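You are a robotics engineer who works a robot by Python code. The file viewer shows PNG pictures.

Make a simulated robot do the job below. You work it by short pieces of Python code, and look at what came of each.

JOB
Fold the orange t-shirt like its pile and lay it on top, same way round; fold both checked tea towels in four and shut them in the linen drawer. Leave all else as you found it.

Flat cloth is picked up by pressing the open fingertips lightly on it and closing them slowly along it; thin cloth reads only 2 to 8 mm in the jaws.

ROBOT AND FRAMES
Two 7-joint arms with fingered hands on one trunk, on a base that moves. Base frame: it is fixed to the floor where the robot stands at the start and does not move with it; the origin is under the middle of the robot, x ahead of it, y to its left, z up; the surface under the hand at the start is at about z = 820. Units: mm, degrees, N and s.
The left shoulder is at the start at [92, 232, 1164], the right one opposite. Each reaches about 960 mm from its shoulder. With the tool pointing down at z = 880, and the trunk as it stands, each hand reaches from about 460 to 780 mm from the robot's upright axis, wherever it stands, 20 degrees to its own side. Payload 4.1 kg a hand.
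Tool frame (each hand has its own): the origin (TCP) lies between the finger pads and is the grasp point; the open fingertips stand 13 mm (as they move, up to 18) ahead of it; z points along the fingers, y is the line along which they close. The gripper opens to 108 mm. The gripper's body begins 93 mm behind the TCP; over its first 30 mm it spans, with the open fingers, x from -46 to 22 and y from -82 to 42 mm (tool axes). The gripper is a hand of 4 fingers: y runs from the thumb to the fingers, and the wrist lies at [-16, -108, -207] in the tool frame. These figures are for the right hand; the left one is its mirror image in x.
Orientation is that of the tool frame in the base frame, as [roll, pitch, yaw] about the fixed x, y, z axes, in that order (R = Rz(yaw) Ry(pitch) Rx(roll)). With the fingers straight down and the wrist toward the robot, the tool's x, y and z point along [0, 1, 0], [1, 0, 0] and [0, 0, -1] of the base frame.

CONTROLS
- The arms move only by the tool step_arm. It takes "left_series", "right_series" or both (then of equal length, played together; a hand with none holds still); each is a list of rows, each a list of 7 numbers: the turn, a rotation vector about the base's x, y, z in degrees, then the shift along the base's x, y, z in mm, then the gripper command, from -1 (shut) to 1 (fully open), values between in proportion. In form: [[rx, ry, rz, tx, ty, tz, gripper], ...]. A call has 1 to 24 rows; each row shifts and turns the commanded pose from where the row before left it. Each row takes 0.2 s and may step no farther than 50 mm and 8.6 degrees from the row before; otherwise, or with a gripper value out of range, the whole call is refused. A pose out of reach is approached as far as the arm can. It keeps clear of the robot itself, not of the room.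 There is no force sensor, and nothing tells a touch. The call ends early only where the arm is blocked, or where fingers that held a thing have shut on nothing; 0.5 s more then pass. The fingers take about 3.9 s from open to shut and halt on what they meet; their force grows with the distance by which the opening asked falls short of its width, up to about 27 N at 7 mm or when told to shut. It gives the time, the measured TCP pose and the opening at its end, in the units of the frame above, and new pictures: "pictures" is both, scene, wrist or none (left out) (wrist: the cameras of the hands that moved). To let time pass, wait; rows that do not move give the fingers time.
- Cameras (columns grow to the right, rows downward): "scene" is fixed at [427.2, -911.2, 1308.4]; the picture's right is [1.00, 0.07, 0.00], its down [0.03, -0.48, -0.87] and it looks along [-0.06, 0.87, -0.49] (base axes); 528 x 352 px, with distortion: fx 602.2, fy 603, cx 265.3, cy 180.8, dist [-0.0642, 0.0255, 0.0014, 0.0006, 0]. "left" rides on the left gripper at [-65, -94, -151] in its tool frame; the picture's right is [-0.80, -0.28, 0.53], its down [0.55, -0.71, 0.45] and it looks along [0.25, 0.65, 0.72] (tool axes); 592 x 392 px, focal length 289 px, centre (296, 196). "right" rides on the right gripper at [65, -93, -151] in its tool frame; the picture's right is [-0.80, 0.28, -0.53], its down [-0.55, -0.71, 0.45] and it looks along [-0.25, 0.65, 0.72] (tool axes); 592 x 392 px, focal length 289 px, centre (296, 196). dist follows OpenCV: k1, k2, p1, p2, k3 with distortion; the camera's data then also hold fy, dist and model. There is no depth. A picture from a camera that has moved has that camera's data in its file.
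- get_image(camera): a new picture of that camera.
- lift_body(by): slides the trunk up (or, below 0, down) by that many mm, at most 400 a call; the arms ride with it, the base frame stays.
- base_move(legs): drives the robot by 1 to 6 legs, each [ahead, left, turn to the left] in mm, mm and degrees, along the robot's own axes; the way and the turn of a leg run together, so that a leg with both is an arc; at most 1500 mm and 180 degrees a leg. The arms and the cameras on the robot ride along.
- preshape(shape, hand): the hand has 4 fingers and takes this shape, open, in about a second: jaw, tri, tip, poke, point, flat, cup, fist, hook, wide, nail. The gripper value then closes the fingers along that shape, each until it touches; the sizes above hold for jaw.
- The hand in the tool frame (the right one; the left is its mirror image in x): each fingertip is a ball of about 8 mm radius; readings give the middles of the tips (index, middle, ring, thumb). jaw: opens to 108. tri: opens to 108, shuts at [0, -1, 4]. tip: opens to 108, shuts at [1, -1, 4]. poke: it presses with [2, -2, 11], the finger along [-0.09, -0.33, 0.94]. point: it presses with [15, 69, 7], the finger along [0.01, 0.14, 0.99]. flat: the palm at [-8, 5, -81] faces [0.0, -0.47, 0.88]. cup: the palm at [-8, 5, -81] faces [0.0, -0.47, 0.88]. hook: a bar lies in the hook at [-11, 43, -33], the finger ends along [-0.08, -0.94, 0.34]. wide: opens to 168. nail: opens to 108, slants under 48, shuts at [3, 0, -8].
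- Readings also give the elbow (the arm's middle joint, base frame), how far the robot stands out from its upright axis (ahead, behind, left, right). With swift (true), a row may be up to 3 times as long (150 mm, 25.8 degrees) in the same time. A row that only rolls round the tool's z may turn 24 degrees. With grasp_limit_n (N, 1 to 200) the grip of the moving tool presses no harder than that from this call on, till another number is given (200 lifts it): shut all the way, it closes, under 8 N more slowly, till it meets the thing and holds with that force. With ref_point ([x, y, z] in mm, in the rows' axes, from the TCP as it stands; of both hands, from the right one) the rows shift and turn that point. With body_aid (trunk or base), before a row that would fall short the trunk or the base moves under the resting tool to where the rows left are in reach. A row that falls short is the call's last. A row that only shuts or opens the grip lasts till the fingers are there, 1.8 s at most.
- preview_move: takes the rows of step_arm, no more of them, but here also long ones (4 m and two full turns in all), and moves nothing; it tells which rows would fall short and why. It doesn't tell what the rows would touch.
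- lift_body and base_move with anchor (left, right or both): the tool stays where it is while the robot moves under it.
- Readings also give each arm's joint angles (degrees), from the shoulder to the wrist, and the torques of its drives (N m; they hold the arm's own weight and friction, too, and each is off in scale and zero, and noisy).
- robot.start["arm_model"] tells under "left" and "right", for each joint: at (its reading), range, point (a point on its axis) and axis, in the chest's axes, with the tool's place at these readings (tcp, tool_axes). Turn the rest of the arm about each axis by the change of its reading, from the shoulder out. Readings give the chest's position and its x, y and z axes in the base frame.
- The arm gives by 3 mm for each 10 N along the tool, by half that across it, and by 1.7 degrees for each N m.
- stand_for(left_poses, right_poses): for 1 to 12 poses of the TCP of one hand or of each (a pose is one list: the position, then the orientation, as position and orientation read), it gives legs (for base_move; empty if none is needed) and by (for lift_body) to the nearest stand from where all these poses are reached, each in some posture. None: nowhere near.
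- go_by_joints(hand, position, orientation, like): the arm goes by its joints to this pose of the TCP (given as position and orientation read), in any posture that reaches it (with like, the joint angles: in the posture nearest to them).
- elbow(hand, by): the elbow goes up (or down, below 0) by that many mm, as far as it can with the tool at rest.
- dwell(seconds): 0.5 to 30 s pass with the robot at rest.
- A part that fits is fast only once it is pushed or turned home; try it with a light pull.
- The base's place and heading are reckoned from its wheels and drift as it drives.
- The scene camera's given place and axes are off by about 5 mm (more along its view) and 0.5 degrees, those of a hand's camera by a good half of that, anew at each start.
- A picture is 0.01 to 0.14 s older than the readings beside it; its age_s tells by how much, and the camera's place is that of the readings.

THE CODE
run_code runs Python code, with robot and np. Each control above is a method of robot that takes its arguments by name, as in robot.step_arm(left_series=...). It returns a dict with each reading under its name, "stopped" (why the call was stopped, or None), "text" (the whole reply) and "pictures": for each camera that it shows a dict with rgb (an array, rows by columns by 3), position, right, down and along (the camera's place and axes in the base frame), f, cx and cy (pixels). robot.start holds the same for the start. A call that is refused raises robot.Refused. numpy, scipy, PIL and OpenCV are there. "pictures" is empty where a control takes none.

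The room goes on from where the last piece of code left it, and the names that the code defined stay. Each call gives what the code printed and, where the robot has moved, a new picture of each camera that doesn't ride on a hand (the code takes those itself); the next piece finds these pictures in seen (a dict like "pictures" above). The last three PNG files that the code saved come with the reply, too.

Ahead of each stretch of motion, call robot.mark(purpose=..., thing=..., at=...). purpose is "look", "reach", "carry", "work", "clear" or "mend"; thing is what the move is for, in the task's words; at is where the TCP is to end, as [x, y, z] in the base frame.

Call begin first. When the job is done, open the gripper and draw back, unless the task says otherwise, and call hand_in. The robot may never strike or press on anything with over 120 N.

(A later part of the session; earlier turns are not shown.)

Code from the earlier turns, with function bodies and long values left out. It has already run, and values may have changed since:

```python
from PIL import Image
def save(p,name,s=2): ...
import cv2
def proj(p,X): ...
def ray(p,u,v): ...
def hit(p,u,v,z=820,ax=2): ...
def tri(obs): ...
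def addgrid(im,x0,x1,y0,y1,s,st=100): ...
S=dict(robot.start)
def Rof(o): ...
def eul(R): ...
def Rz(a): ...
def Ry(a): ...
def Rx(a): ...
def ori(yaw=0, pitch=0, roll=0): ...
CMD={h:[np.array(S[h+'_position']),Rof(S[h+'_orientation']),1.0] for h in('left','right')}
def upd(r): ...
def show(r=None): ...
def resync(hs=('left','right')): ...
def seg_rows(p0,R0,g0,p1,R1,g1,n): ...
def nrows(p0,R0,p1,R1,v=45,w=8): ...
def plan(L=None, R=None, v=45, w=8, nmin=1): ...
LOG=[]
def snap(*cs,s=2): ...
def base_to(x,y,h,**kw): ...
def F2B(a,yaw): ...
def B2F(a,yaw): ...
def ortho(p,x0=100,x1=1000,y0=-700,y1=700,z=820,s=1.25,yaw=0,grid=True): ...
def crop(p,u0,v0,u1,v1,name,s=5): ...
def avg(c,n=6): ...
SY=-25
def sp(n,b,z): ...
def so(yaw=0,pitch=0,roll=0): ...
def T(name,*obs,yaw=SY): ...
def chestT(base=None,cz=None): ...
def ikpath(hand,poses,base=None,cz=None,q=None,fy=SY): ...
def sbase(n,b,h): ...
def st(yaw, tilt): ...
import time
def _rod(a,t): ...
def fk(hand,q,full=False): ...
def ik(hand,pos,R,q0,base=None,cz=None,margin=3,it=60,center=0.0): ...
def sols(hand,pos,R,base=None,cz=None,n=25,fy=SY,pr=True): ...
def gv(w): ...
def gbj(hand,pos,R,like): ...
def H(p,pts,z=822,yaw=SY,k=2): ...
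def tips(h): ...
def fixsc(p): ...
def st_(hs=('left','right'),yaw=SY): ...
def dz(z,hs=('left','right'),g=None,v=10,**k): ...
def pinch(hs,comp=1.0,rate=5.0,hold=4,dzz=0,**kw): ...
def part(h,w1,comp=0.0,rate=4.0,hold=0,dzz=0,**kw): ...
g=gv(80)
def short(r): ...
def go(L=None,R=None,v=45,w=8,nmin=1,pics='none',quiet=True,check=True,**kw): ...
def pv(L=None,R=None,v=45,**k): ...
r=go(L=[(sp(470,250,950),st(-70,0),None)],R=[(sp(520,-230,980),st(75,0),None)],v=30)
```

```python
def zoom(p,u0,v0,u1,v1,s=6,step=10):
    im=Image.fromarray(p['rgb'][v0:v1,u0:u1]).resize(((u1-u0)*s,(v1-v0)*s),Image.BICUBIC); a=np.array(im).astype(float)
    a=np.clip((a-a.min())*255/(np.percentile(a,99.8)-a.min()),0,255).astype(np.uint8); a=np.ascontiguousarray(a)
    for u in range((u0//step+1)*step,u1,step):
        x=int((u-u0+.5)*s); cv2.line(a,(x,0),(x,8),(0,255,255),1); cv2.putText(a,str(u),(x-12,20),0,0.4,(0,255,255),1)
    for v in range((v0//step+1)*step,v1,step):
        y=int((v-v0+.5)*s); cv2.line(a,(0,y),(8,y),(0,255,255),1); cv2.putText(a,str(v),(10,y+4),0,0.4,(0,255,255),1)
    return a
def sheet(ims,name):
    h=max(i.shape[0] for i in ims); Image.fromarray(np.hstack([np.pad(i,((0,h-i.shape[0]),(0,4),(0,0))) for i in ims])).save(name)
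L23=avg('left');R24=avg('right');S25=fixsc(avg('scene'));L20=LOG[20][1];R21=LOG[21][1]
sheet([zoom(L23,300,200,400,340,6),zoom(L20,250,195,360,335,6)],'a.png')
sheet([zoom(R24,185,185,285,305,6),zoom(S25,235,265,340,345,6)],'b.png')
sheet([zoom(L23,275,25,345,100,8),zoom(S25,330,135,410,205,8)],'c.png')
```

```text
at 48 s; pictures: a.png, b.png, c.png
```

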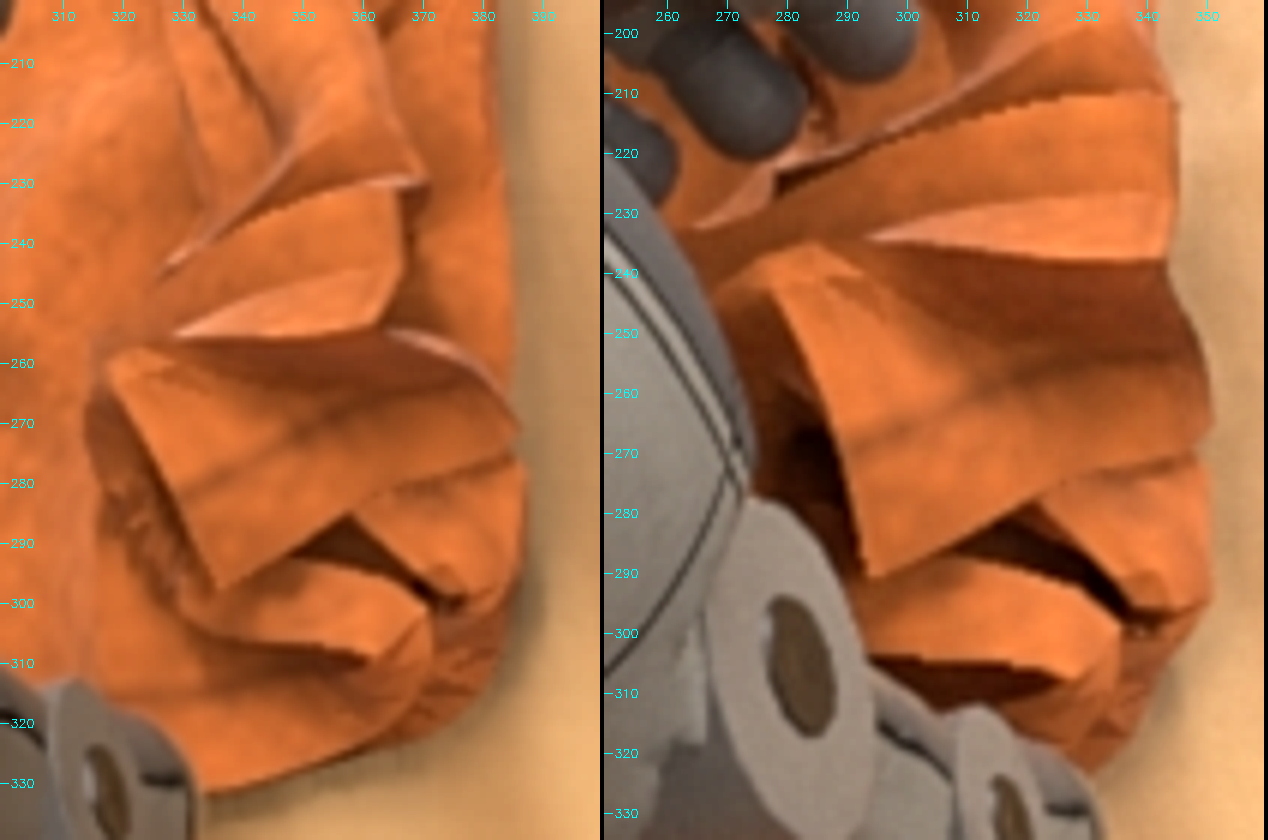

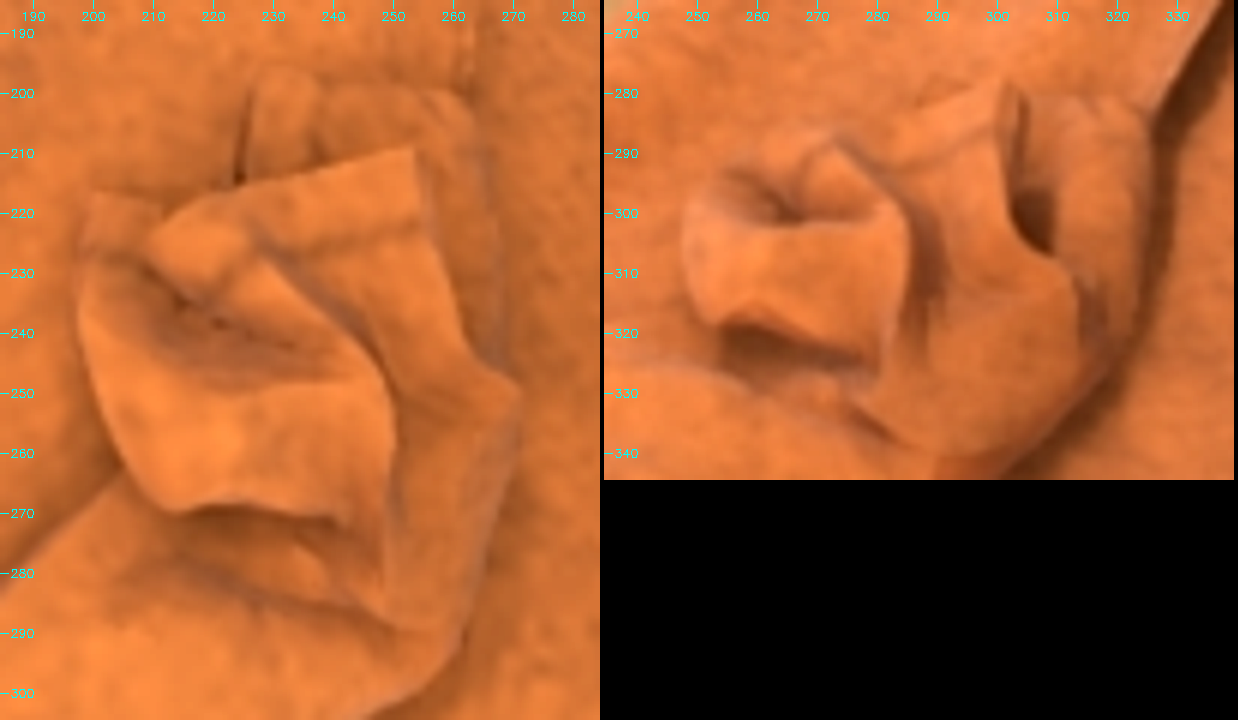

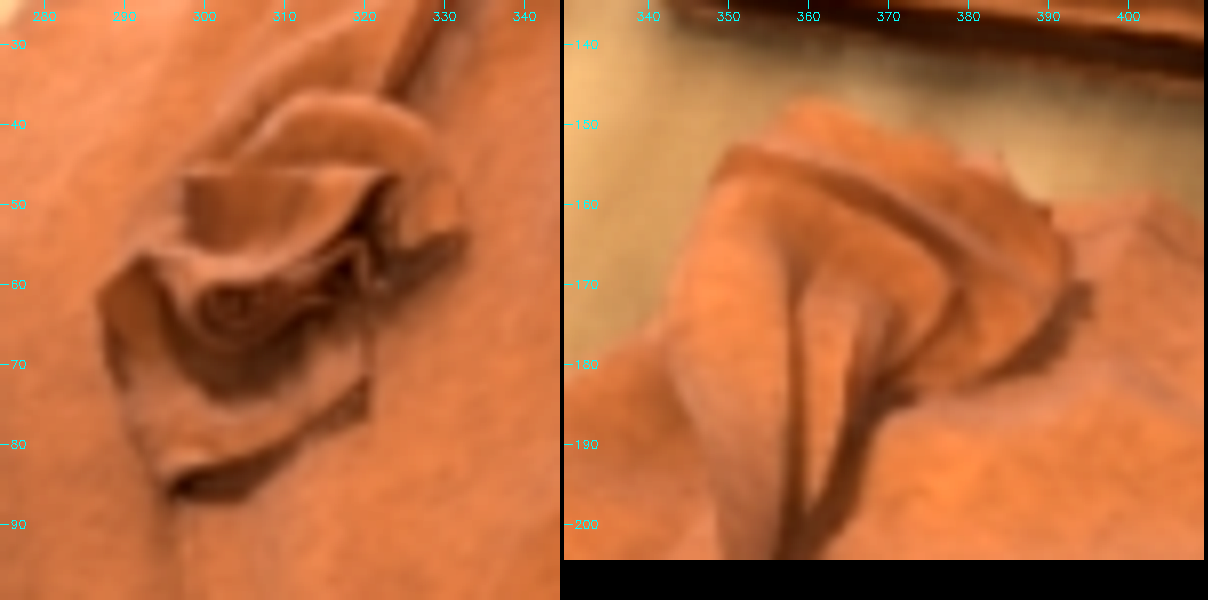

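```python
T('hem corner',(L23,336,297.5,1),(L20,294,290.5,1))
T('hem edge mid',(L23,357,285,1),(L20,320,277.5,1))
T('side bend',(L23,317,262,1),(L20,278,242,1))
T('hem right',(L23,385.5,272,1),(L20,350.5,265,1))
T('lower fold',(L23,361,309,1),(L20,328,308,1))
T('ridge',(L23,370,230,1),(L20,344,210,1))
T('sleeve corner A',(R24,253.5,209.5,1),(S25,301.5,277.5,1),(L23,297,46,1))
T('sleeve corner A',(R24,253.5,209.5,1),(R21,545/2,342/2,1))
T('sleeve corner B',(R24,199.5,216.5,1),(R21,402/2,398/2,1))
T('sleeve C',(R24,213,270,1),(R21,437/2,542/2,1),(S25,253,318,1))
T('sleeve D',(R24,224,222,1),(R21,465/2,398/2,1),(S25,272,288,1))
T('sleeve E',(R24,270,251,1),(R21,633/2,455/2,1))
a=ortho(L23,350,850,-450,350,z=826,s=0.8,yaw=SY);b=ortho(R24,350,850,-450,350,z=826,s=0.8,yaw=SY)
Image.fromarray(np.vstack([a,b])).save('a.png')
```

```text
hem corner [553.2  22.2 846.7] frame [492.  253.9 846.7] [array([0. , 0.1]), array([ 0. , -0.1])]
hem edge mid [531.2  21.4 841. ] frame [472.4 243.9 841. ] [array([0. , 0.2]), array([-0. , -0.3])]
side bend [549.5  -9.4 862.4] frame [502.  223.7 862.4] [array([0.4, 1.1]), array([-0.2, -1.6])]
hem right [503.2  22.6 833. ] frame [446.5 233.1 833. ] [array([-0.1, -0.3]), array([0.1, 0.3])]
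lower fold [538.2  42.3 844.3] frame [469.9 265.8 844.3] [array([0. , 0.2]), array([-0. , -0.3])]
ridge [490.7 -11.2 854. ] frame [449.4 197.2 854. ] [array([-0.5, -1. ]), array([0.3, 1.3])]
sleeve corner A [ 416.4 -350.6  870. ] frame [ 525.5 -141.8  870. ] [array([-0.2,  3. ]), array([-4., -4.]), array([-1.8,  3.3])]
sleeve corner A [ 423.9 -342.8  859. ] frame [ 529.1 -131.6  859. ] [array([-0.2,  0.2]), array([ 0.2, -0.4])]
sleeve corner B [ 370.2 -336.5  833.9] frame [ 477.7 -148.5  833.9] [array([-0.1,  0.3]), array([ 0.1, -0.5])]
sleeve C [ 369.3 -399.4  843. ] frame [ 503.5 -205.9  843. ] [array([-0.4,  0.5]), array([-0.4, -0.1]), array([ 0.6, -0.3])]
sleeve D [ 389.  -352.5  849.4] frame [ 501.5 -155.   849.4] [array([-0.5,  1.3]), array([-2.6, -0.2]), array([ 2. , -0.7])]
sleeve E [ 445.  -388.   837.4] frame [ 567.3 -163.6  837.4] [array([ 0.3, -0.5]), array([-0.3,  0.9])]
at 48 s; pictures: a.png
```

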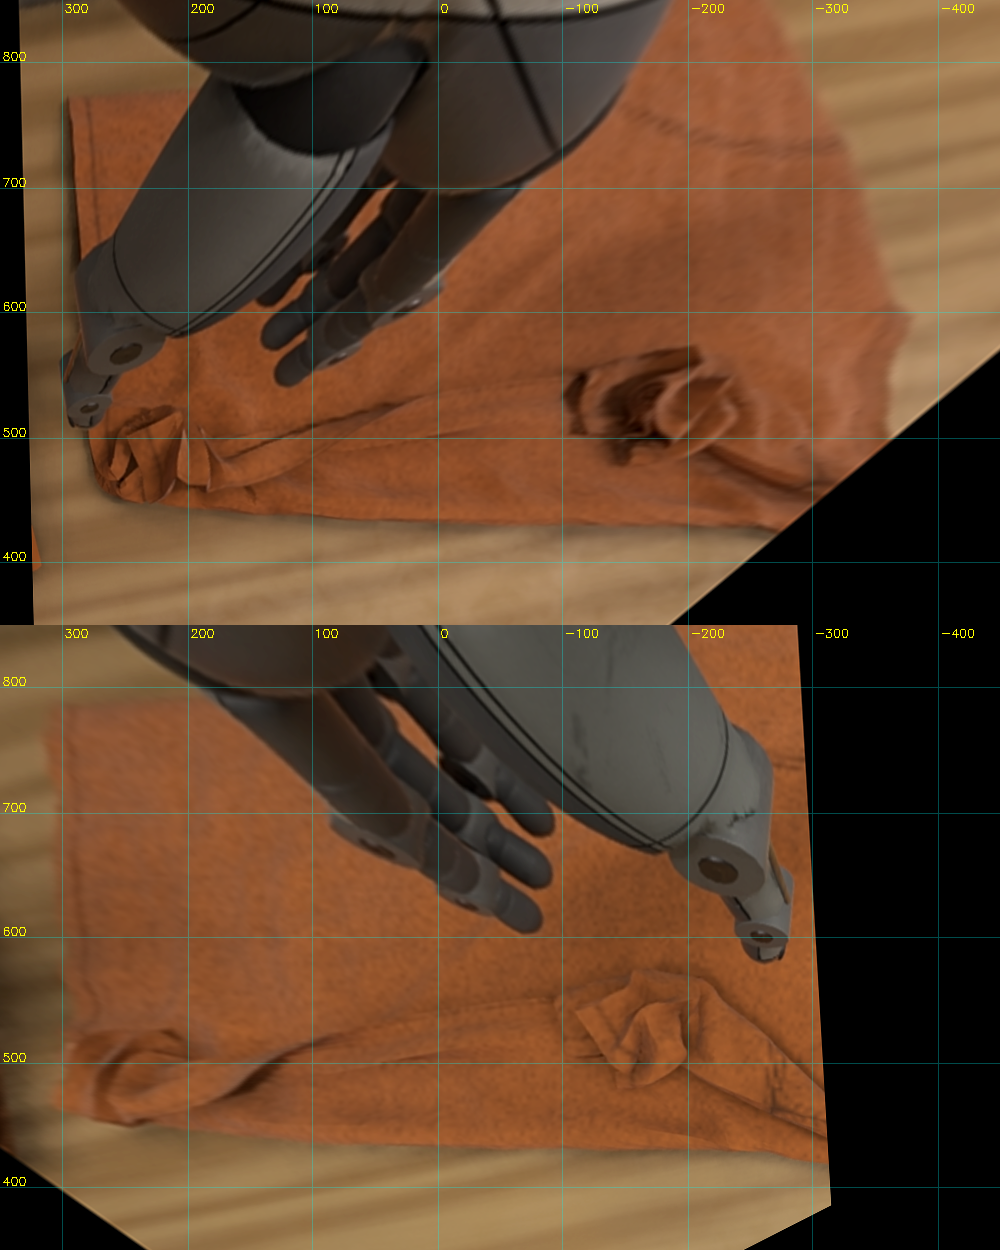

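```python
robot.mark(purpose='mend',thing='orange t-shirt',at=list(sp(460,232,845)))
g=gv(50)
r=go(L=[(sp(455,236,905),st(0,0),g)],R=[(sp(480,-160,905),st(0,0),g)],v=30); st_(); show()
L26=avg('left');R26=avg('right');save(L26,'left.png');save(R26,'right.png')
```

```text
left t 51.4 pos [454.6 236.5 904.6] cmd z 905.0 w 49.7 tipz [892.8 893.6 896.3 893.5] tq [20.01, 11.34, 13.18, 2.01, -1.24, 0.39, -0.12]
right t 51.4 pos [ 477.6 -160.1  903.9] cmd z 905.0 w 49.9 tipz [891.8 892.4 896.2 892.8] tq [28.1, 5.88, 6.13, 4.1, -1.6, 0.21, 0.16]
t 51.4 stopped: None base [-174.1, 79.7, -25.1] chest z 1141.5
  left [512.0, 22.2, 904.6] [180.0, 0.4, 64.9] w 49.7 q [56.6, 64.1, -61.0, 121.9, 43.8, -75.0, 73.2] elb [348.0, 420.0, 1092.0]
  right [365.2, -346.9, 903.9] [179.9, 0.1, 65.0] w 49.9 q [46.2, 36.9, -38.9, 113.9, 30.5, -96.6, 57.4] elb [-16.1, -447.0, 955.0]
at 51 s; pictures: scene, left.png, right.png
```

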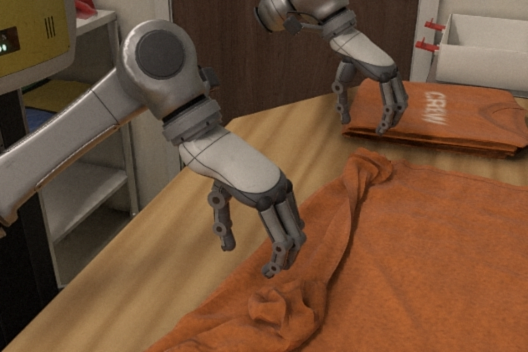

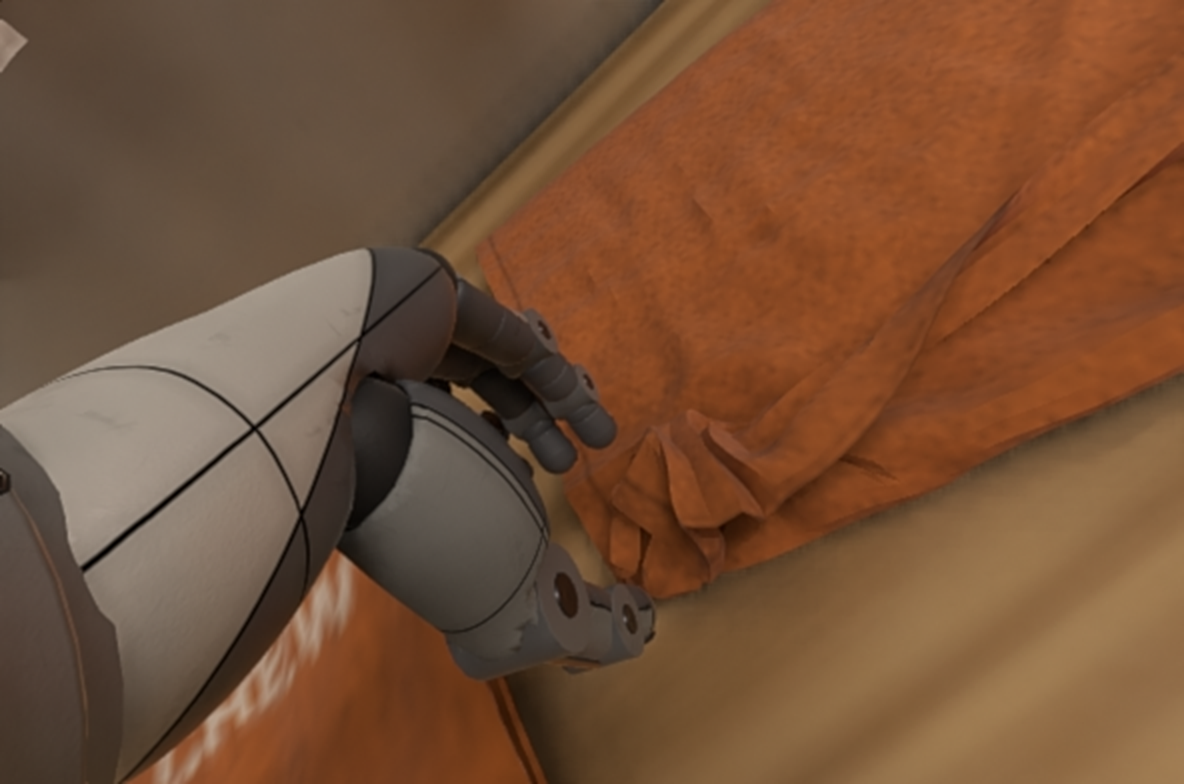

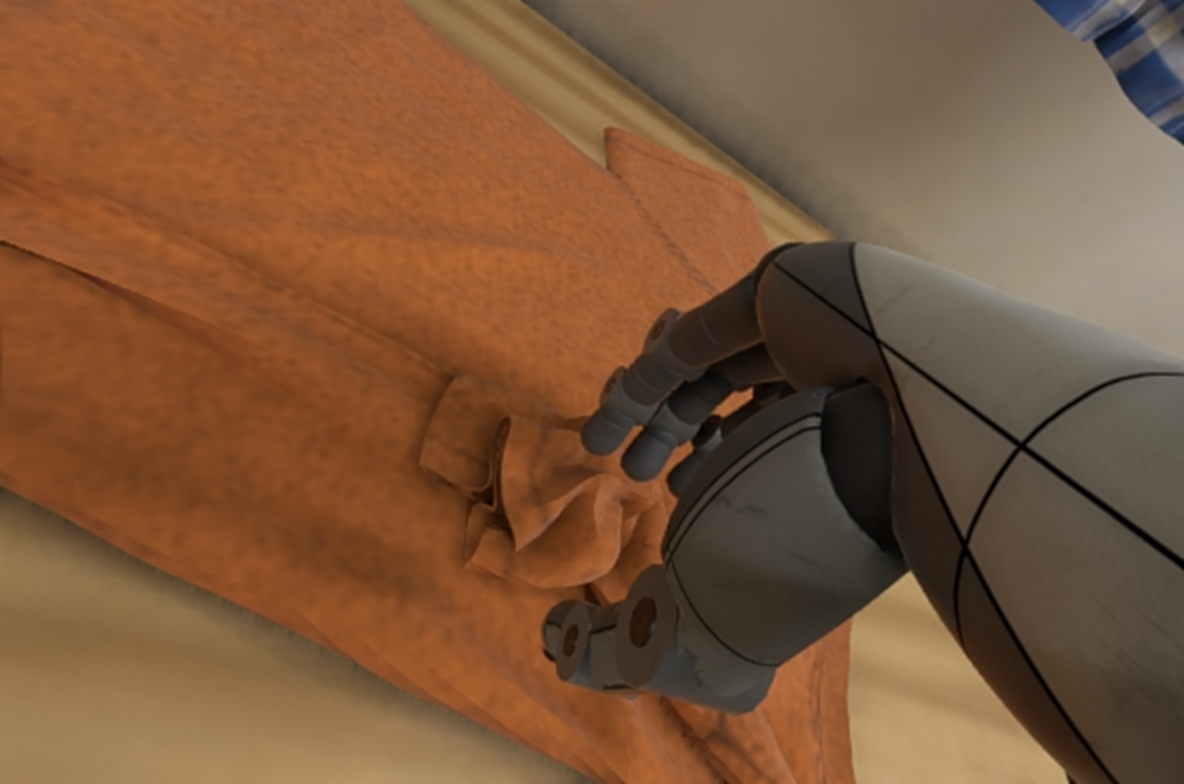

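```python
def marks(p,pts,yaw=SY):
    q=dict(p); q['rgb']=p['rgb'].copy()
    for x in pts:
        uv=proj(p,F2B(np.array(x,float),yaw))
        if np.all(np.isfinite(uv)):
            u,v=np.round(uv).astype(int)
            if 0<=u<q['rgb'].shape[1] and 0<=v<q['rgb'].shape[0]: q['rgb'][v,u]=(0,200,0)
    return q
sheet([zoom(marks(L26,[(446.5,233,833),(492,254,847),(449,197,854),(472,244,841)]),275,190,405,310,9)],'a.png')
sheet([zoom(marks(R26,[(529,-132,859),(478,-148,834),(503,-206,843),(501,-155,849)]),200,180,340,310,8)],'b.png')
```

```text
at 51 s; pictures: a.png, b.png
```

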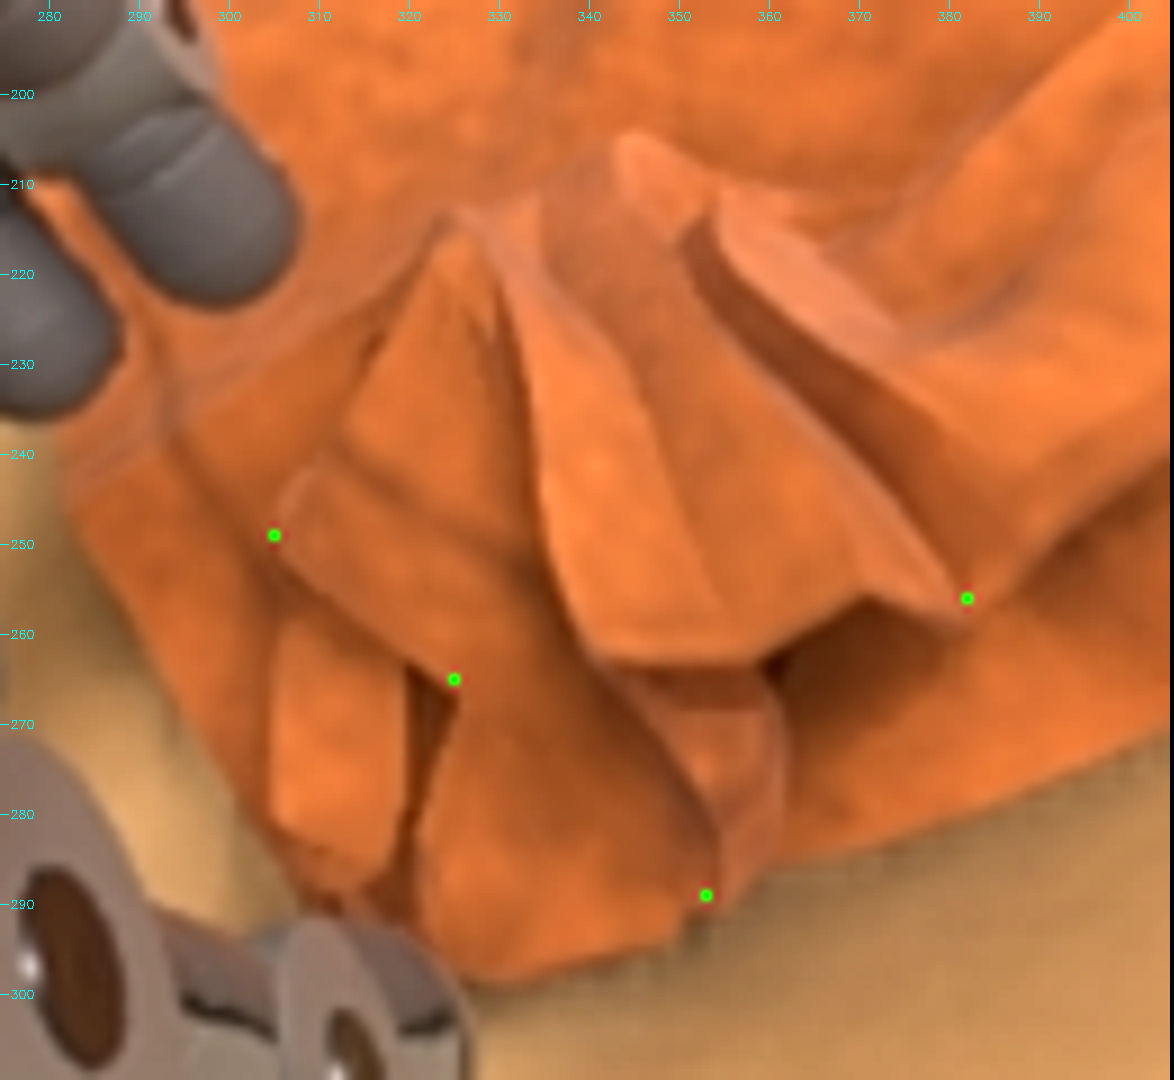

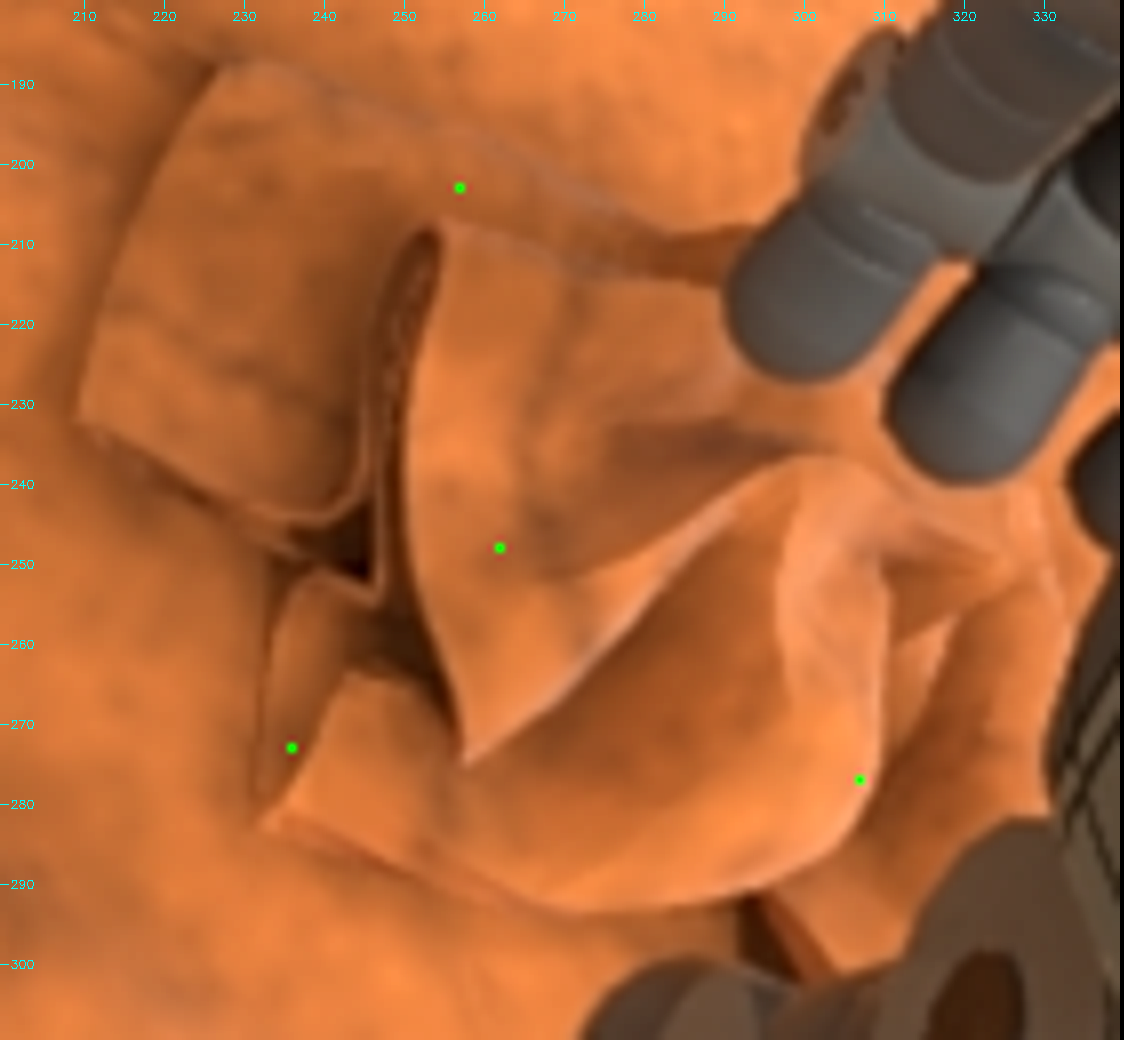

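```python
T('corner',(L26,353.5,290,1),(L23,385.5,272,1),(L20,350.5,265,1))
T('ridge2 end',(L26,341,262,1),(L23,362,254,1),(L20,343,238,1))
T('ridge2 b',(L26,358,262,1),(L23,367,244,1),(L20,343,227,1))
T('hem bottom bend',(L26,326,298,1),(L23,383,298,1),(L20,350,295,1))
T('B',(R26,233,283,1),(R24,199.5,216.5,1),(R21,201,199,1))
T('lower corner',(R26,209,232,1),(R24,226,200,1))
T('A',(R26,254,207,1),(R24,253.5,209.5,1),(R21,272.5,171,1))
T('crest',(R26,258,275,1),(R24,209,226,1),(R21,209,206,1))
T('C',(R26,305,284,1),(R24,213,270,1),(R21,218,271,1))
# top edge by epipolar match
edge=np.array([(198,225),(198,235),(200,245),(203,255),(207,263),(213,270)],float)
ee=np.vstack([np.linspace(edge[i],edge[i+1],10) for i in range(5)])
for uv in [(250,288),(265,292),(280,292.5),(293,290)]:
    best=min(((tri([(R26,*uv),(R24,*e)]),e) for e in ee),key=lambda t:np.abs(t[0][1]).sum())
    print(uv,best[1].round(),B2F(best[0][0],SY).round(1),best[0][1])
```

```text
corner [502.8  22.5 832. ] frame [446.2 232.9 832. ] [array([-0.3, -0.8]), array([ 0.5, -0.3]), array([0.2, 0.4])]
ridge2 end [508.4  10.3 863.5] frame [456.4 224.2 863.5] [array([ 0.1, -0.4]), array([0.1, 0.5]), array([ 0.2, -0.4])]
ridge2 b [500.6   2.  857.8] frame [452.9 213.4 857.8] [array([ 0.5, -1.2]), array([-0.3,  0.4]), array([1.2, 0.6])]
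hem bottom bend [517.   41.7 834.4] frame [451.  256.3 834.4] [array([-0.3, -1.5]), array([ 1. , -0.3]), array([0.3, 0.7])]
B [ 368.2 -335.3  831.2] frame [ 475.4 -148.3  831.2] [array([ 0.6, -6.3]), array([-2.8,  0.4]), array([-2.3,  0.8])]
lower corner [ 407.3 -314.5  827.2] frame [ 502.  -112.9  827.2] [array([ 0.6, -2.1]), array([-1.5,  0.2])]
A [ 423.4 -342.2  857.2] frame [ 528.3 -131.2  857.2] [array([ 0.5, -3. ]), array([-1.4,  0.4]), array([-1. ,  0.6])]
crest [ 372.2 -351.5  843.5] frame [ 485.8 -161.3  843.5] [array([ 0.5, -5.8]), array([-2.6,  0. ]), array([-2.4,  1.6])]
C [ 367.7 -398.7  840.7] frame [ 501.7 -205.9  840.7] [array([ 0.1, -5.1]), array([-2.9,  0.8]), array([-2.4,  0.9])]
(250, 288) [198. 235.] [ 480.3 -166.4  823.9] [array([ 1., -4.]), array([-3.2,  0.2])]
(265, 292) [198. 235.] [ 477.  -174.   840.7] [array([ 1. , -4.7]), array([-3.7,  0.2])]
(280, 292.5) [198. 234.] [ 474.7 -179.8  856.7] [array([ 0.7, -3.6]), array([-2.8,  0.2])]
(293, 290) [198. 234.] [ 474.4 -184.3  868.3] [array([ 0.2, -1.2]), array([-0.9,  0.1])]
at 51 s; pictures: none, as the robot has not moved
```

```python
T('far armpit',(R26,608,170,2),(LOG[20][1],135,85,2))
T('far sleeve low corner',(R26,608,128,2),(LOG[20][1],52,95,2))
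T('far hem',(L26,478,243,2),(L23,312,716,2),(R24,737,197,2))
H(R26,[(608,170),(608,128),(742,183),(410,3),(0,487),(300,630),(590,780)])
H(R24,[(915,712),(737,197),(175,690),(120,783)])
H(L23,[(312,716),(558,47),(466,130),(712,5)])
H(L26,[(478,243),(775,2),(1180,372),(900,502),(725,575)])
```

```text
far armpit [ 666.4 -443.4  818. ] frame [ 791.3 -120.2  818. ] [array([-1.8,  1.8]), array([-2.6, -2.6])]
far sleeve low corner [ 715.8 -447.6  819.9] frame [ 837.9 -103.2  819.9] [array([-1.8,  1.9]), array([-3.1, -2.9])]
far hem [828.9 -60.8 825.7] frame [776.9 295.2 825.7] [array([-1.3, -0.3]), array([-2.9, -0.6]), array([-2.2,  1. ])]
[(792, -121), (843, -104), (931, -238), (798, 54), (427, -11), (427, -109), (424, -234)]
[(928, -235), (789, 313), (424, -281), (419, -313)]
[(776, 296), (603, -383), (738, -330), (424, -272)]
[(780, 295), (780, 19), (434, 61), (440, 155), (448, 228)]
at 51 s; pictures: none, as the robot has not moved
```

```python
r=go(L=[(sp(459,227,888),st(-85,0),gv(28)),(sp(459,227,868),None,gv(28))],R=[(sp(479,-170,870),st(0,0),gv(32)),(sp(479,-170,852),None,gv(32))],v=[30,10]); st_()
La=avg('left',3);Ra=avg('right',3)
sheet([zoom(La,240,180,400,330,4),zoom(Ra,200,180,360,330,4)],'a.png')
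```

```text
left t 54.5 pos [458.4 227.5 867.9] cmd z 868.0 w 26.8 tipz [855.7 855.7 859.4 857.3] tq [22.9, 12.06, 12.93, 1.63, -0.21, 0.66, -0.03]
right t 54.5 pos [ 476.6 -170.3  851.6] cmd z 852.0 w 30.4 tipz [840.4 839.6 843.6 840.2] tq [26.53, 5.57, 5.67, 5.03, -1.32, 0.26, 0.15]
at 55 s; pictures: scene, a.png
```

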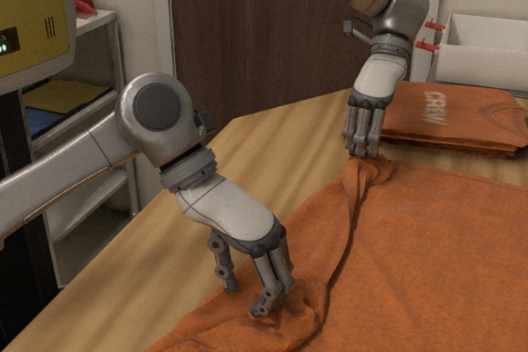

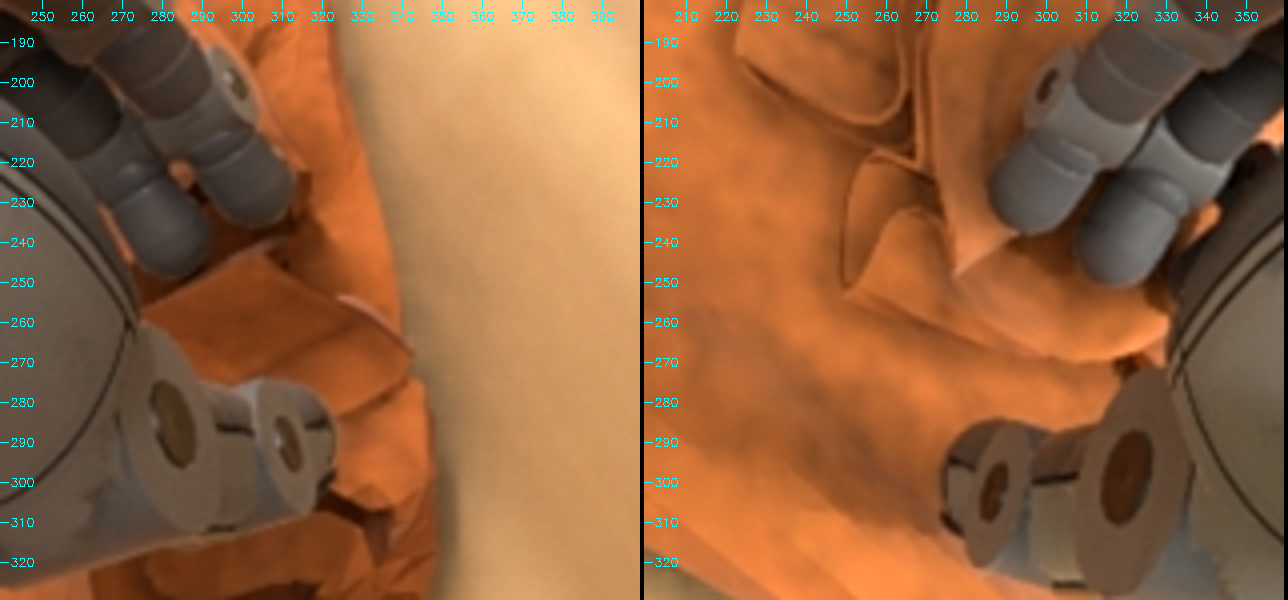

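```python
r=go(L=[(sp(456,229,855),None,None)],R=[(sp(479,-166,841),None,None)],v=7)
pinch(['left','right'],comp=0,rate=4.5,hold=3); st_()
r=go(L=[(sp(445,235,885),None,None)],R=[(sp(470,-175,885),None,None)],v=15); st_()
snap('left','right')
```

```text
left t 59.0 pos [455.9 229.  855.6] cmd z 855.0 w 2.2 tipz [844.5 844.6 847.  848.6] tq [23.27, 11.63, 13.57, 1.48, -0.14, 0.58, -0.11]
right t 59.0 pos [ 475.9 -166.4  840.3] cmd z 841.0 w 4.0 tipz [826.8 833.  831.9 835.5] tq [26.17, 6.08, 5.73, 4.69, -1.4, 0.1, 0.15]
left t 60.4 pos [444. 235. 885.] cmd z 885.0 w 0.7 tipz [871.7 875.5 876.8 879.9] tq [23.02, 12.16, 13.47, 1.29, -0.09, 0.56, -0.09]
right t 60.4 pos [ 467.1 -175.3  883.6] cmd z 885.0 w 2.6 tipz [869.5 876.3 875.8 878.1] tq [27.95, 6.6, 5.94, 3.81, -1.45, 0.19, 0.17]
LOG 26 left
LOG 27 right
at 61 s; pictures: scene, left.png, right.png
```

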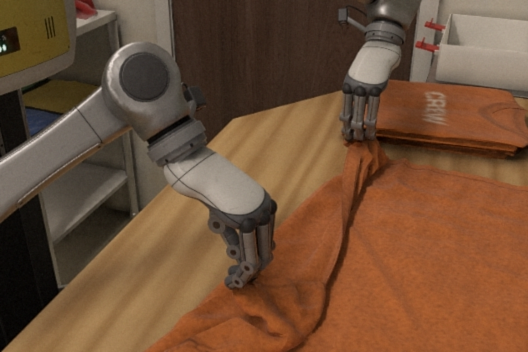

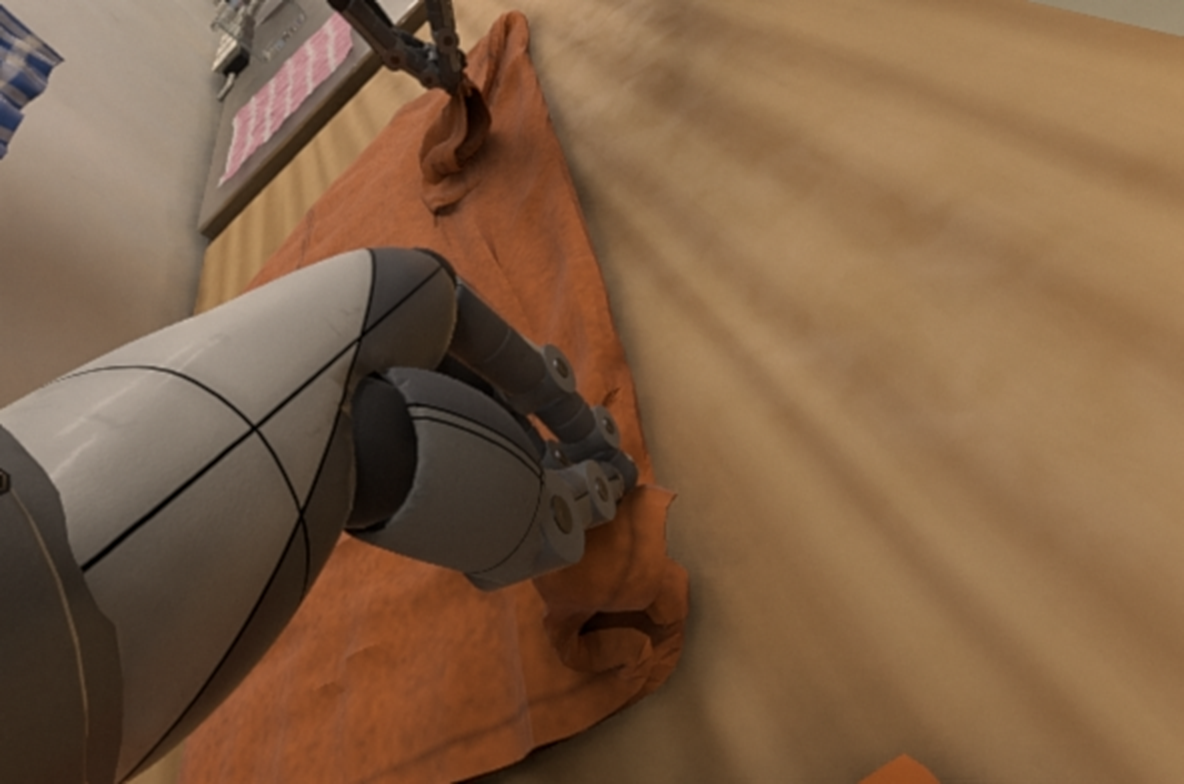

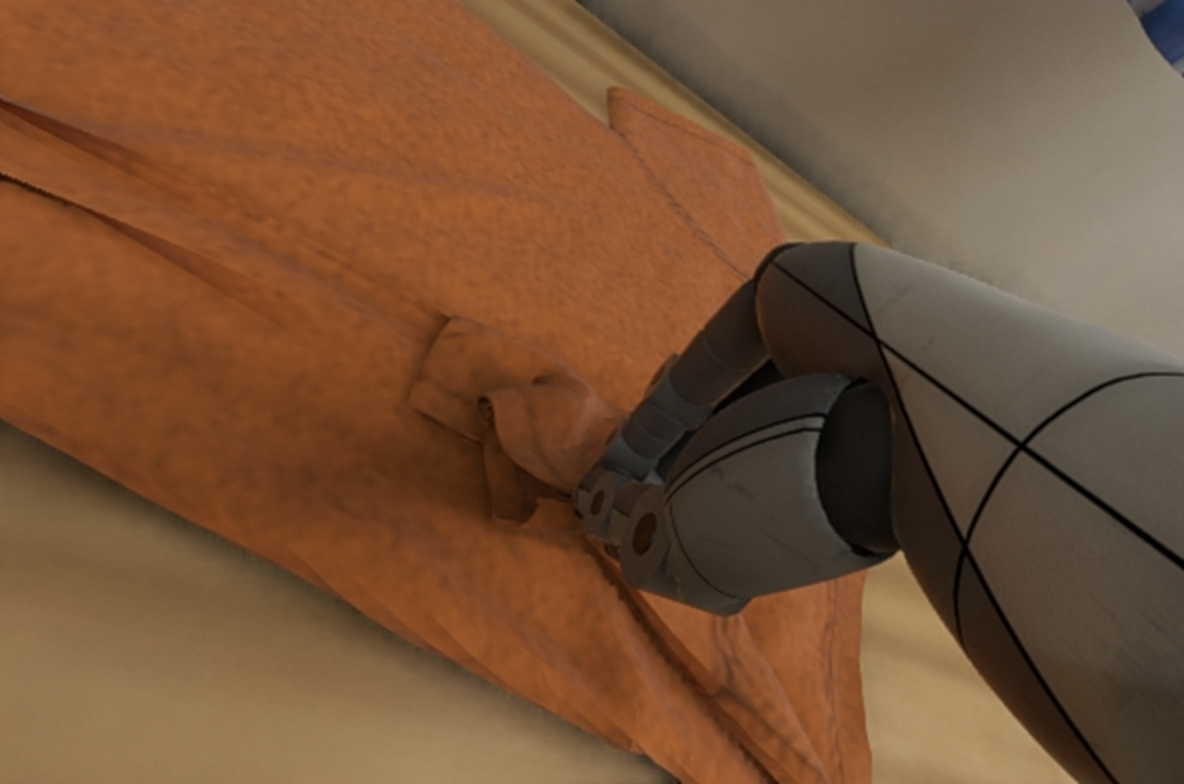

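```python
r=go(L=[(sp(415,245,910),None,None),(sp(376,250,915),st(-85,5),None)],R=[(sp(440,-200,970),None,None),(sp(385,-220,1020),st(0,5),None)],v=25); st_()
snap('left','right','scene')
```

```text
left t 63.4 pos [375.1 249.9 914.5] cmd z 915.0 w 0.7 tipz [900.6 905.7 908.4 909.2] tq [18.88, 12.35, 13.54, 0.73, -0.34, 0.66, -0.03]
right t 63.4 pos [ 382.  -220.2 1019.5] cmd z 1020.0 w 2.2 tipz [1006.8 1012.1 1012.2 1015.1] tq [24.43, 8.52, 6.25, 0.81, -1.54, 0.1, 0.17]
LOG 28 left
LOG 29 right
LOG 30 scene
at 64 s; pictures: scene, left.png, right.png, scene.png
```

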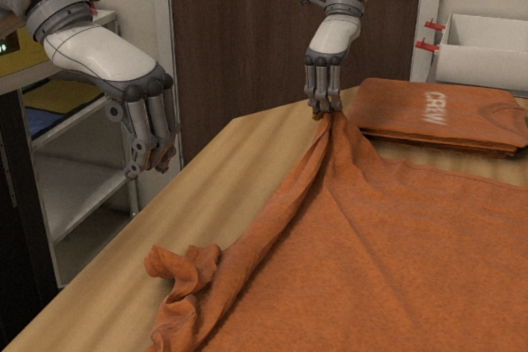

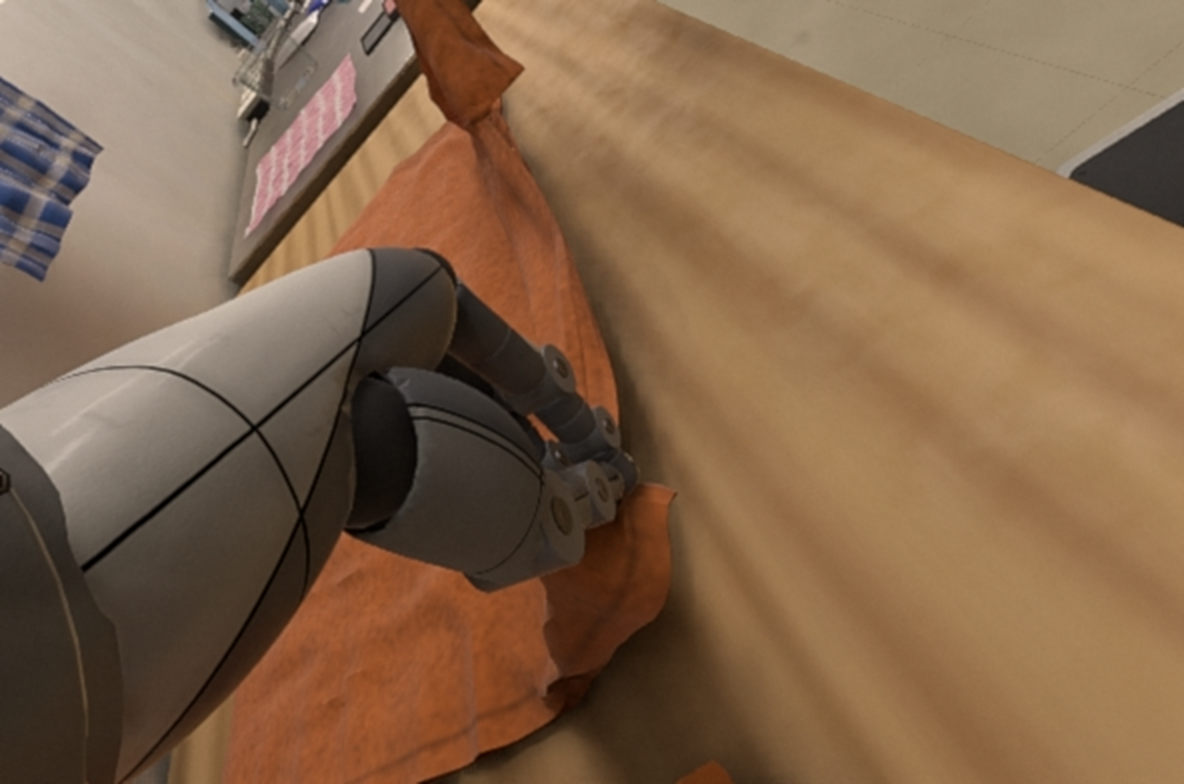

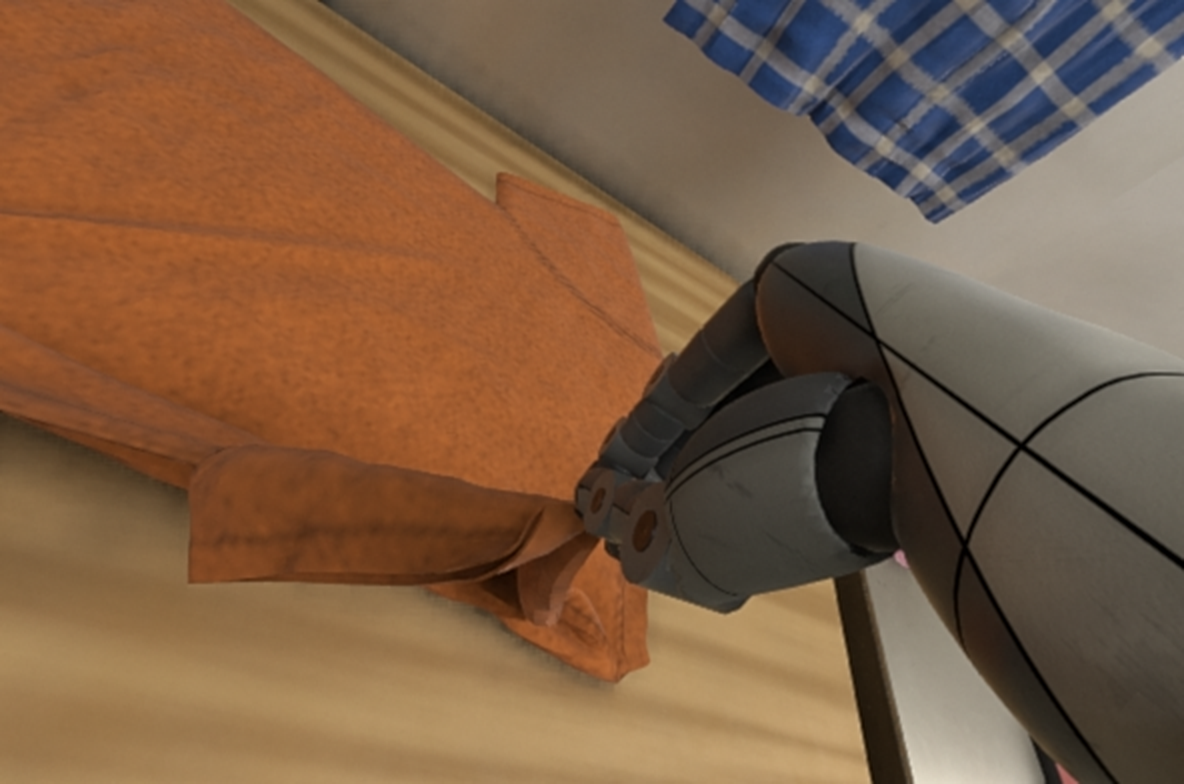

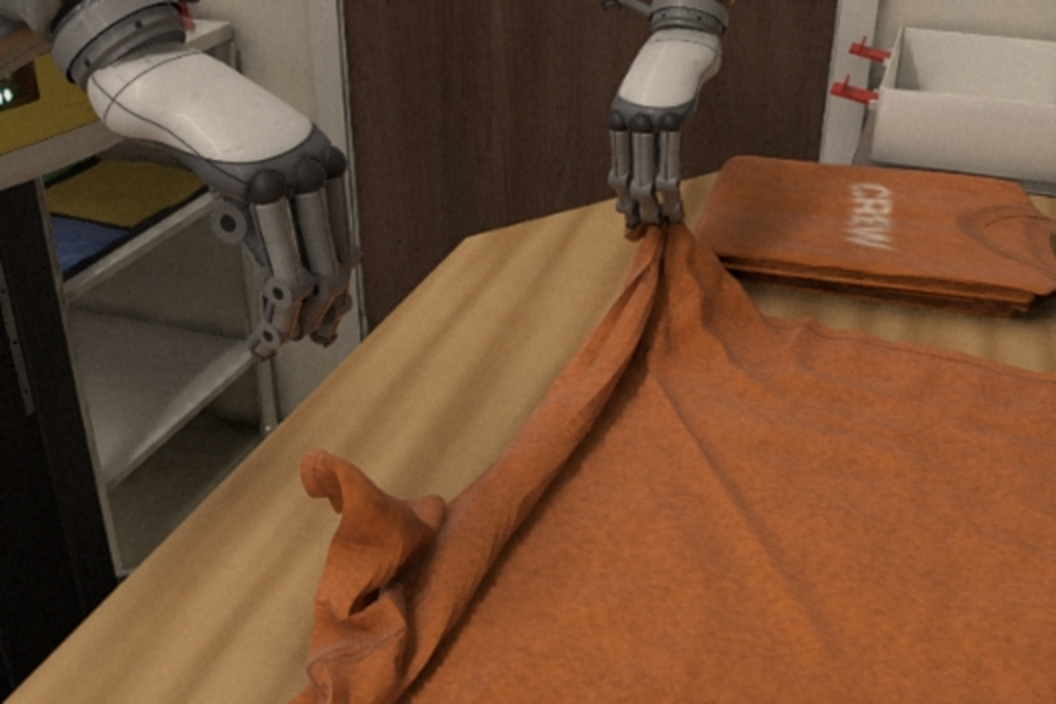

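```python
time.sleep(1.5)
r=upd(robot.get_image(camera='scene')); print(r['text'][:200])
snap('left','right','scene')
```

```text
taken
LOG 31 left
LOG 32 right
LOG 33 scene
at 65 s; pictures: left.png, right.png, scene.png
```

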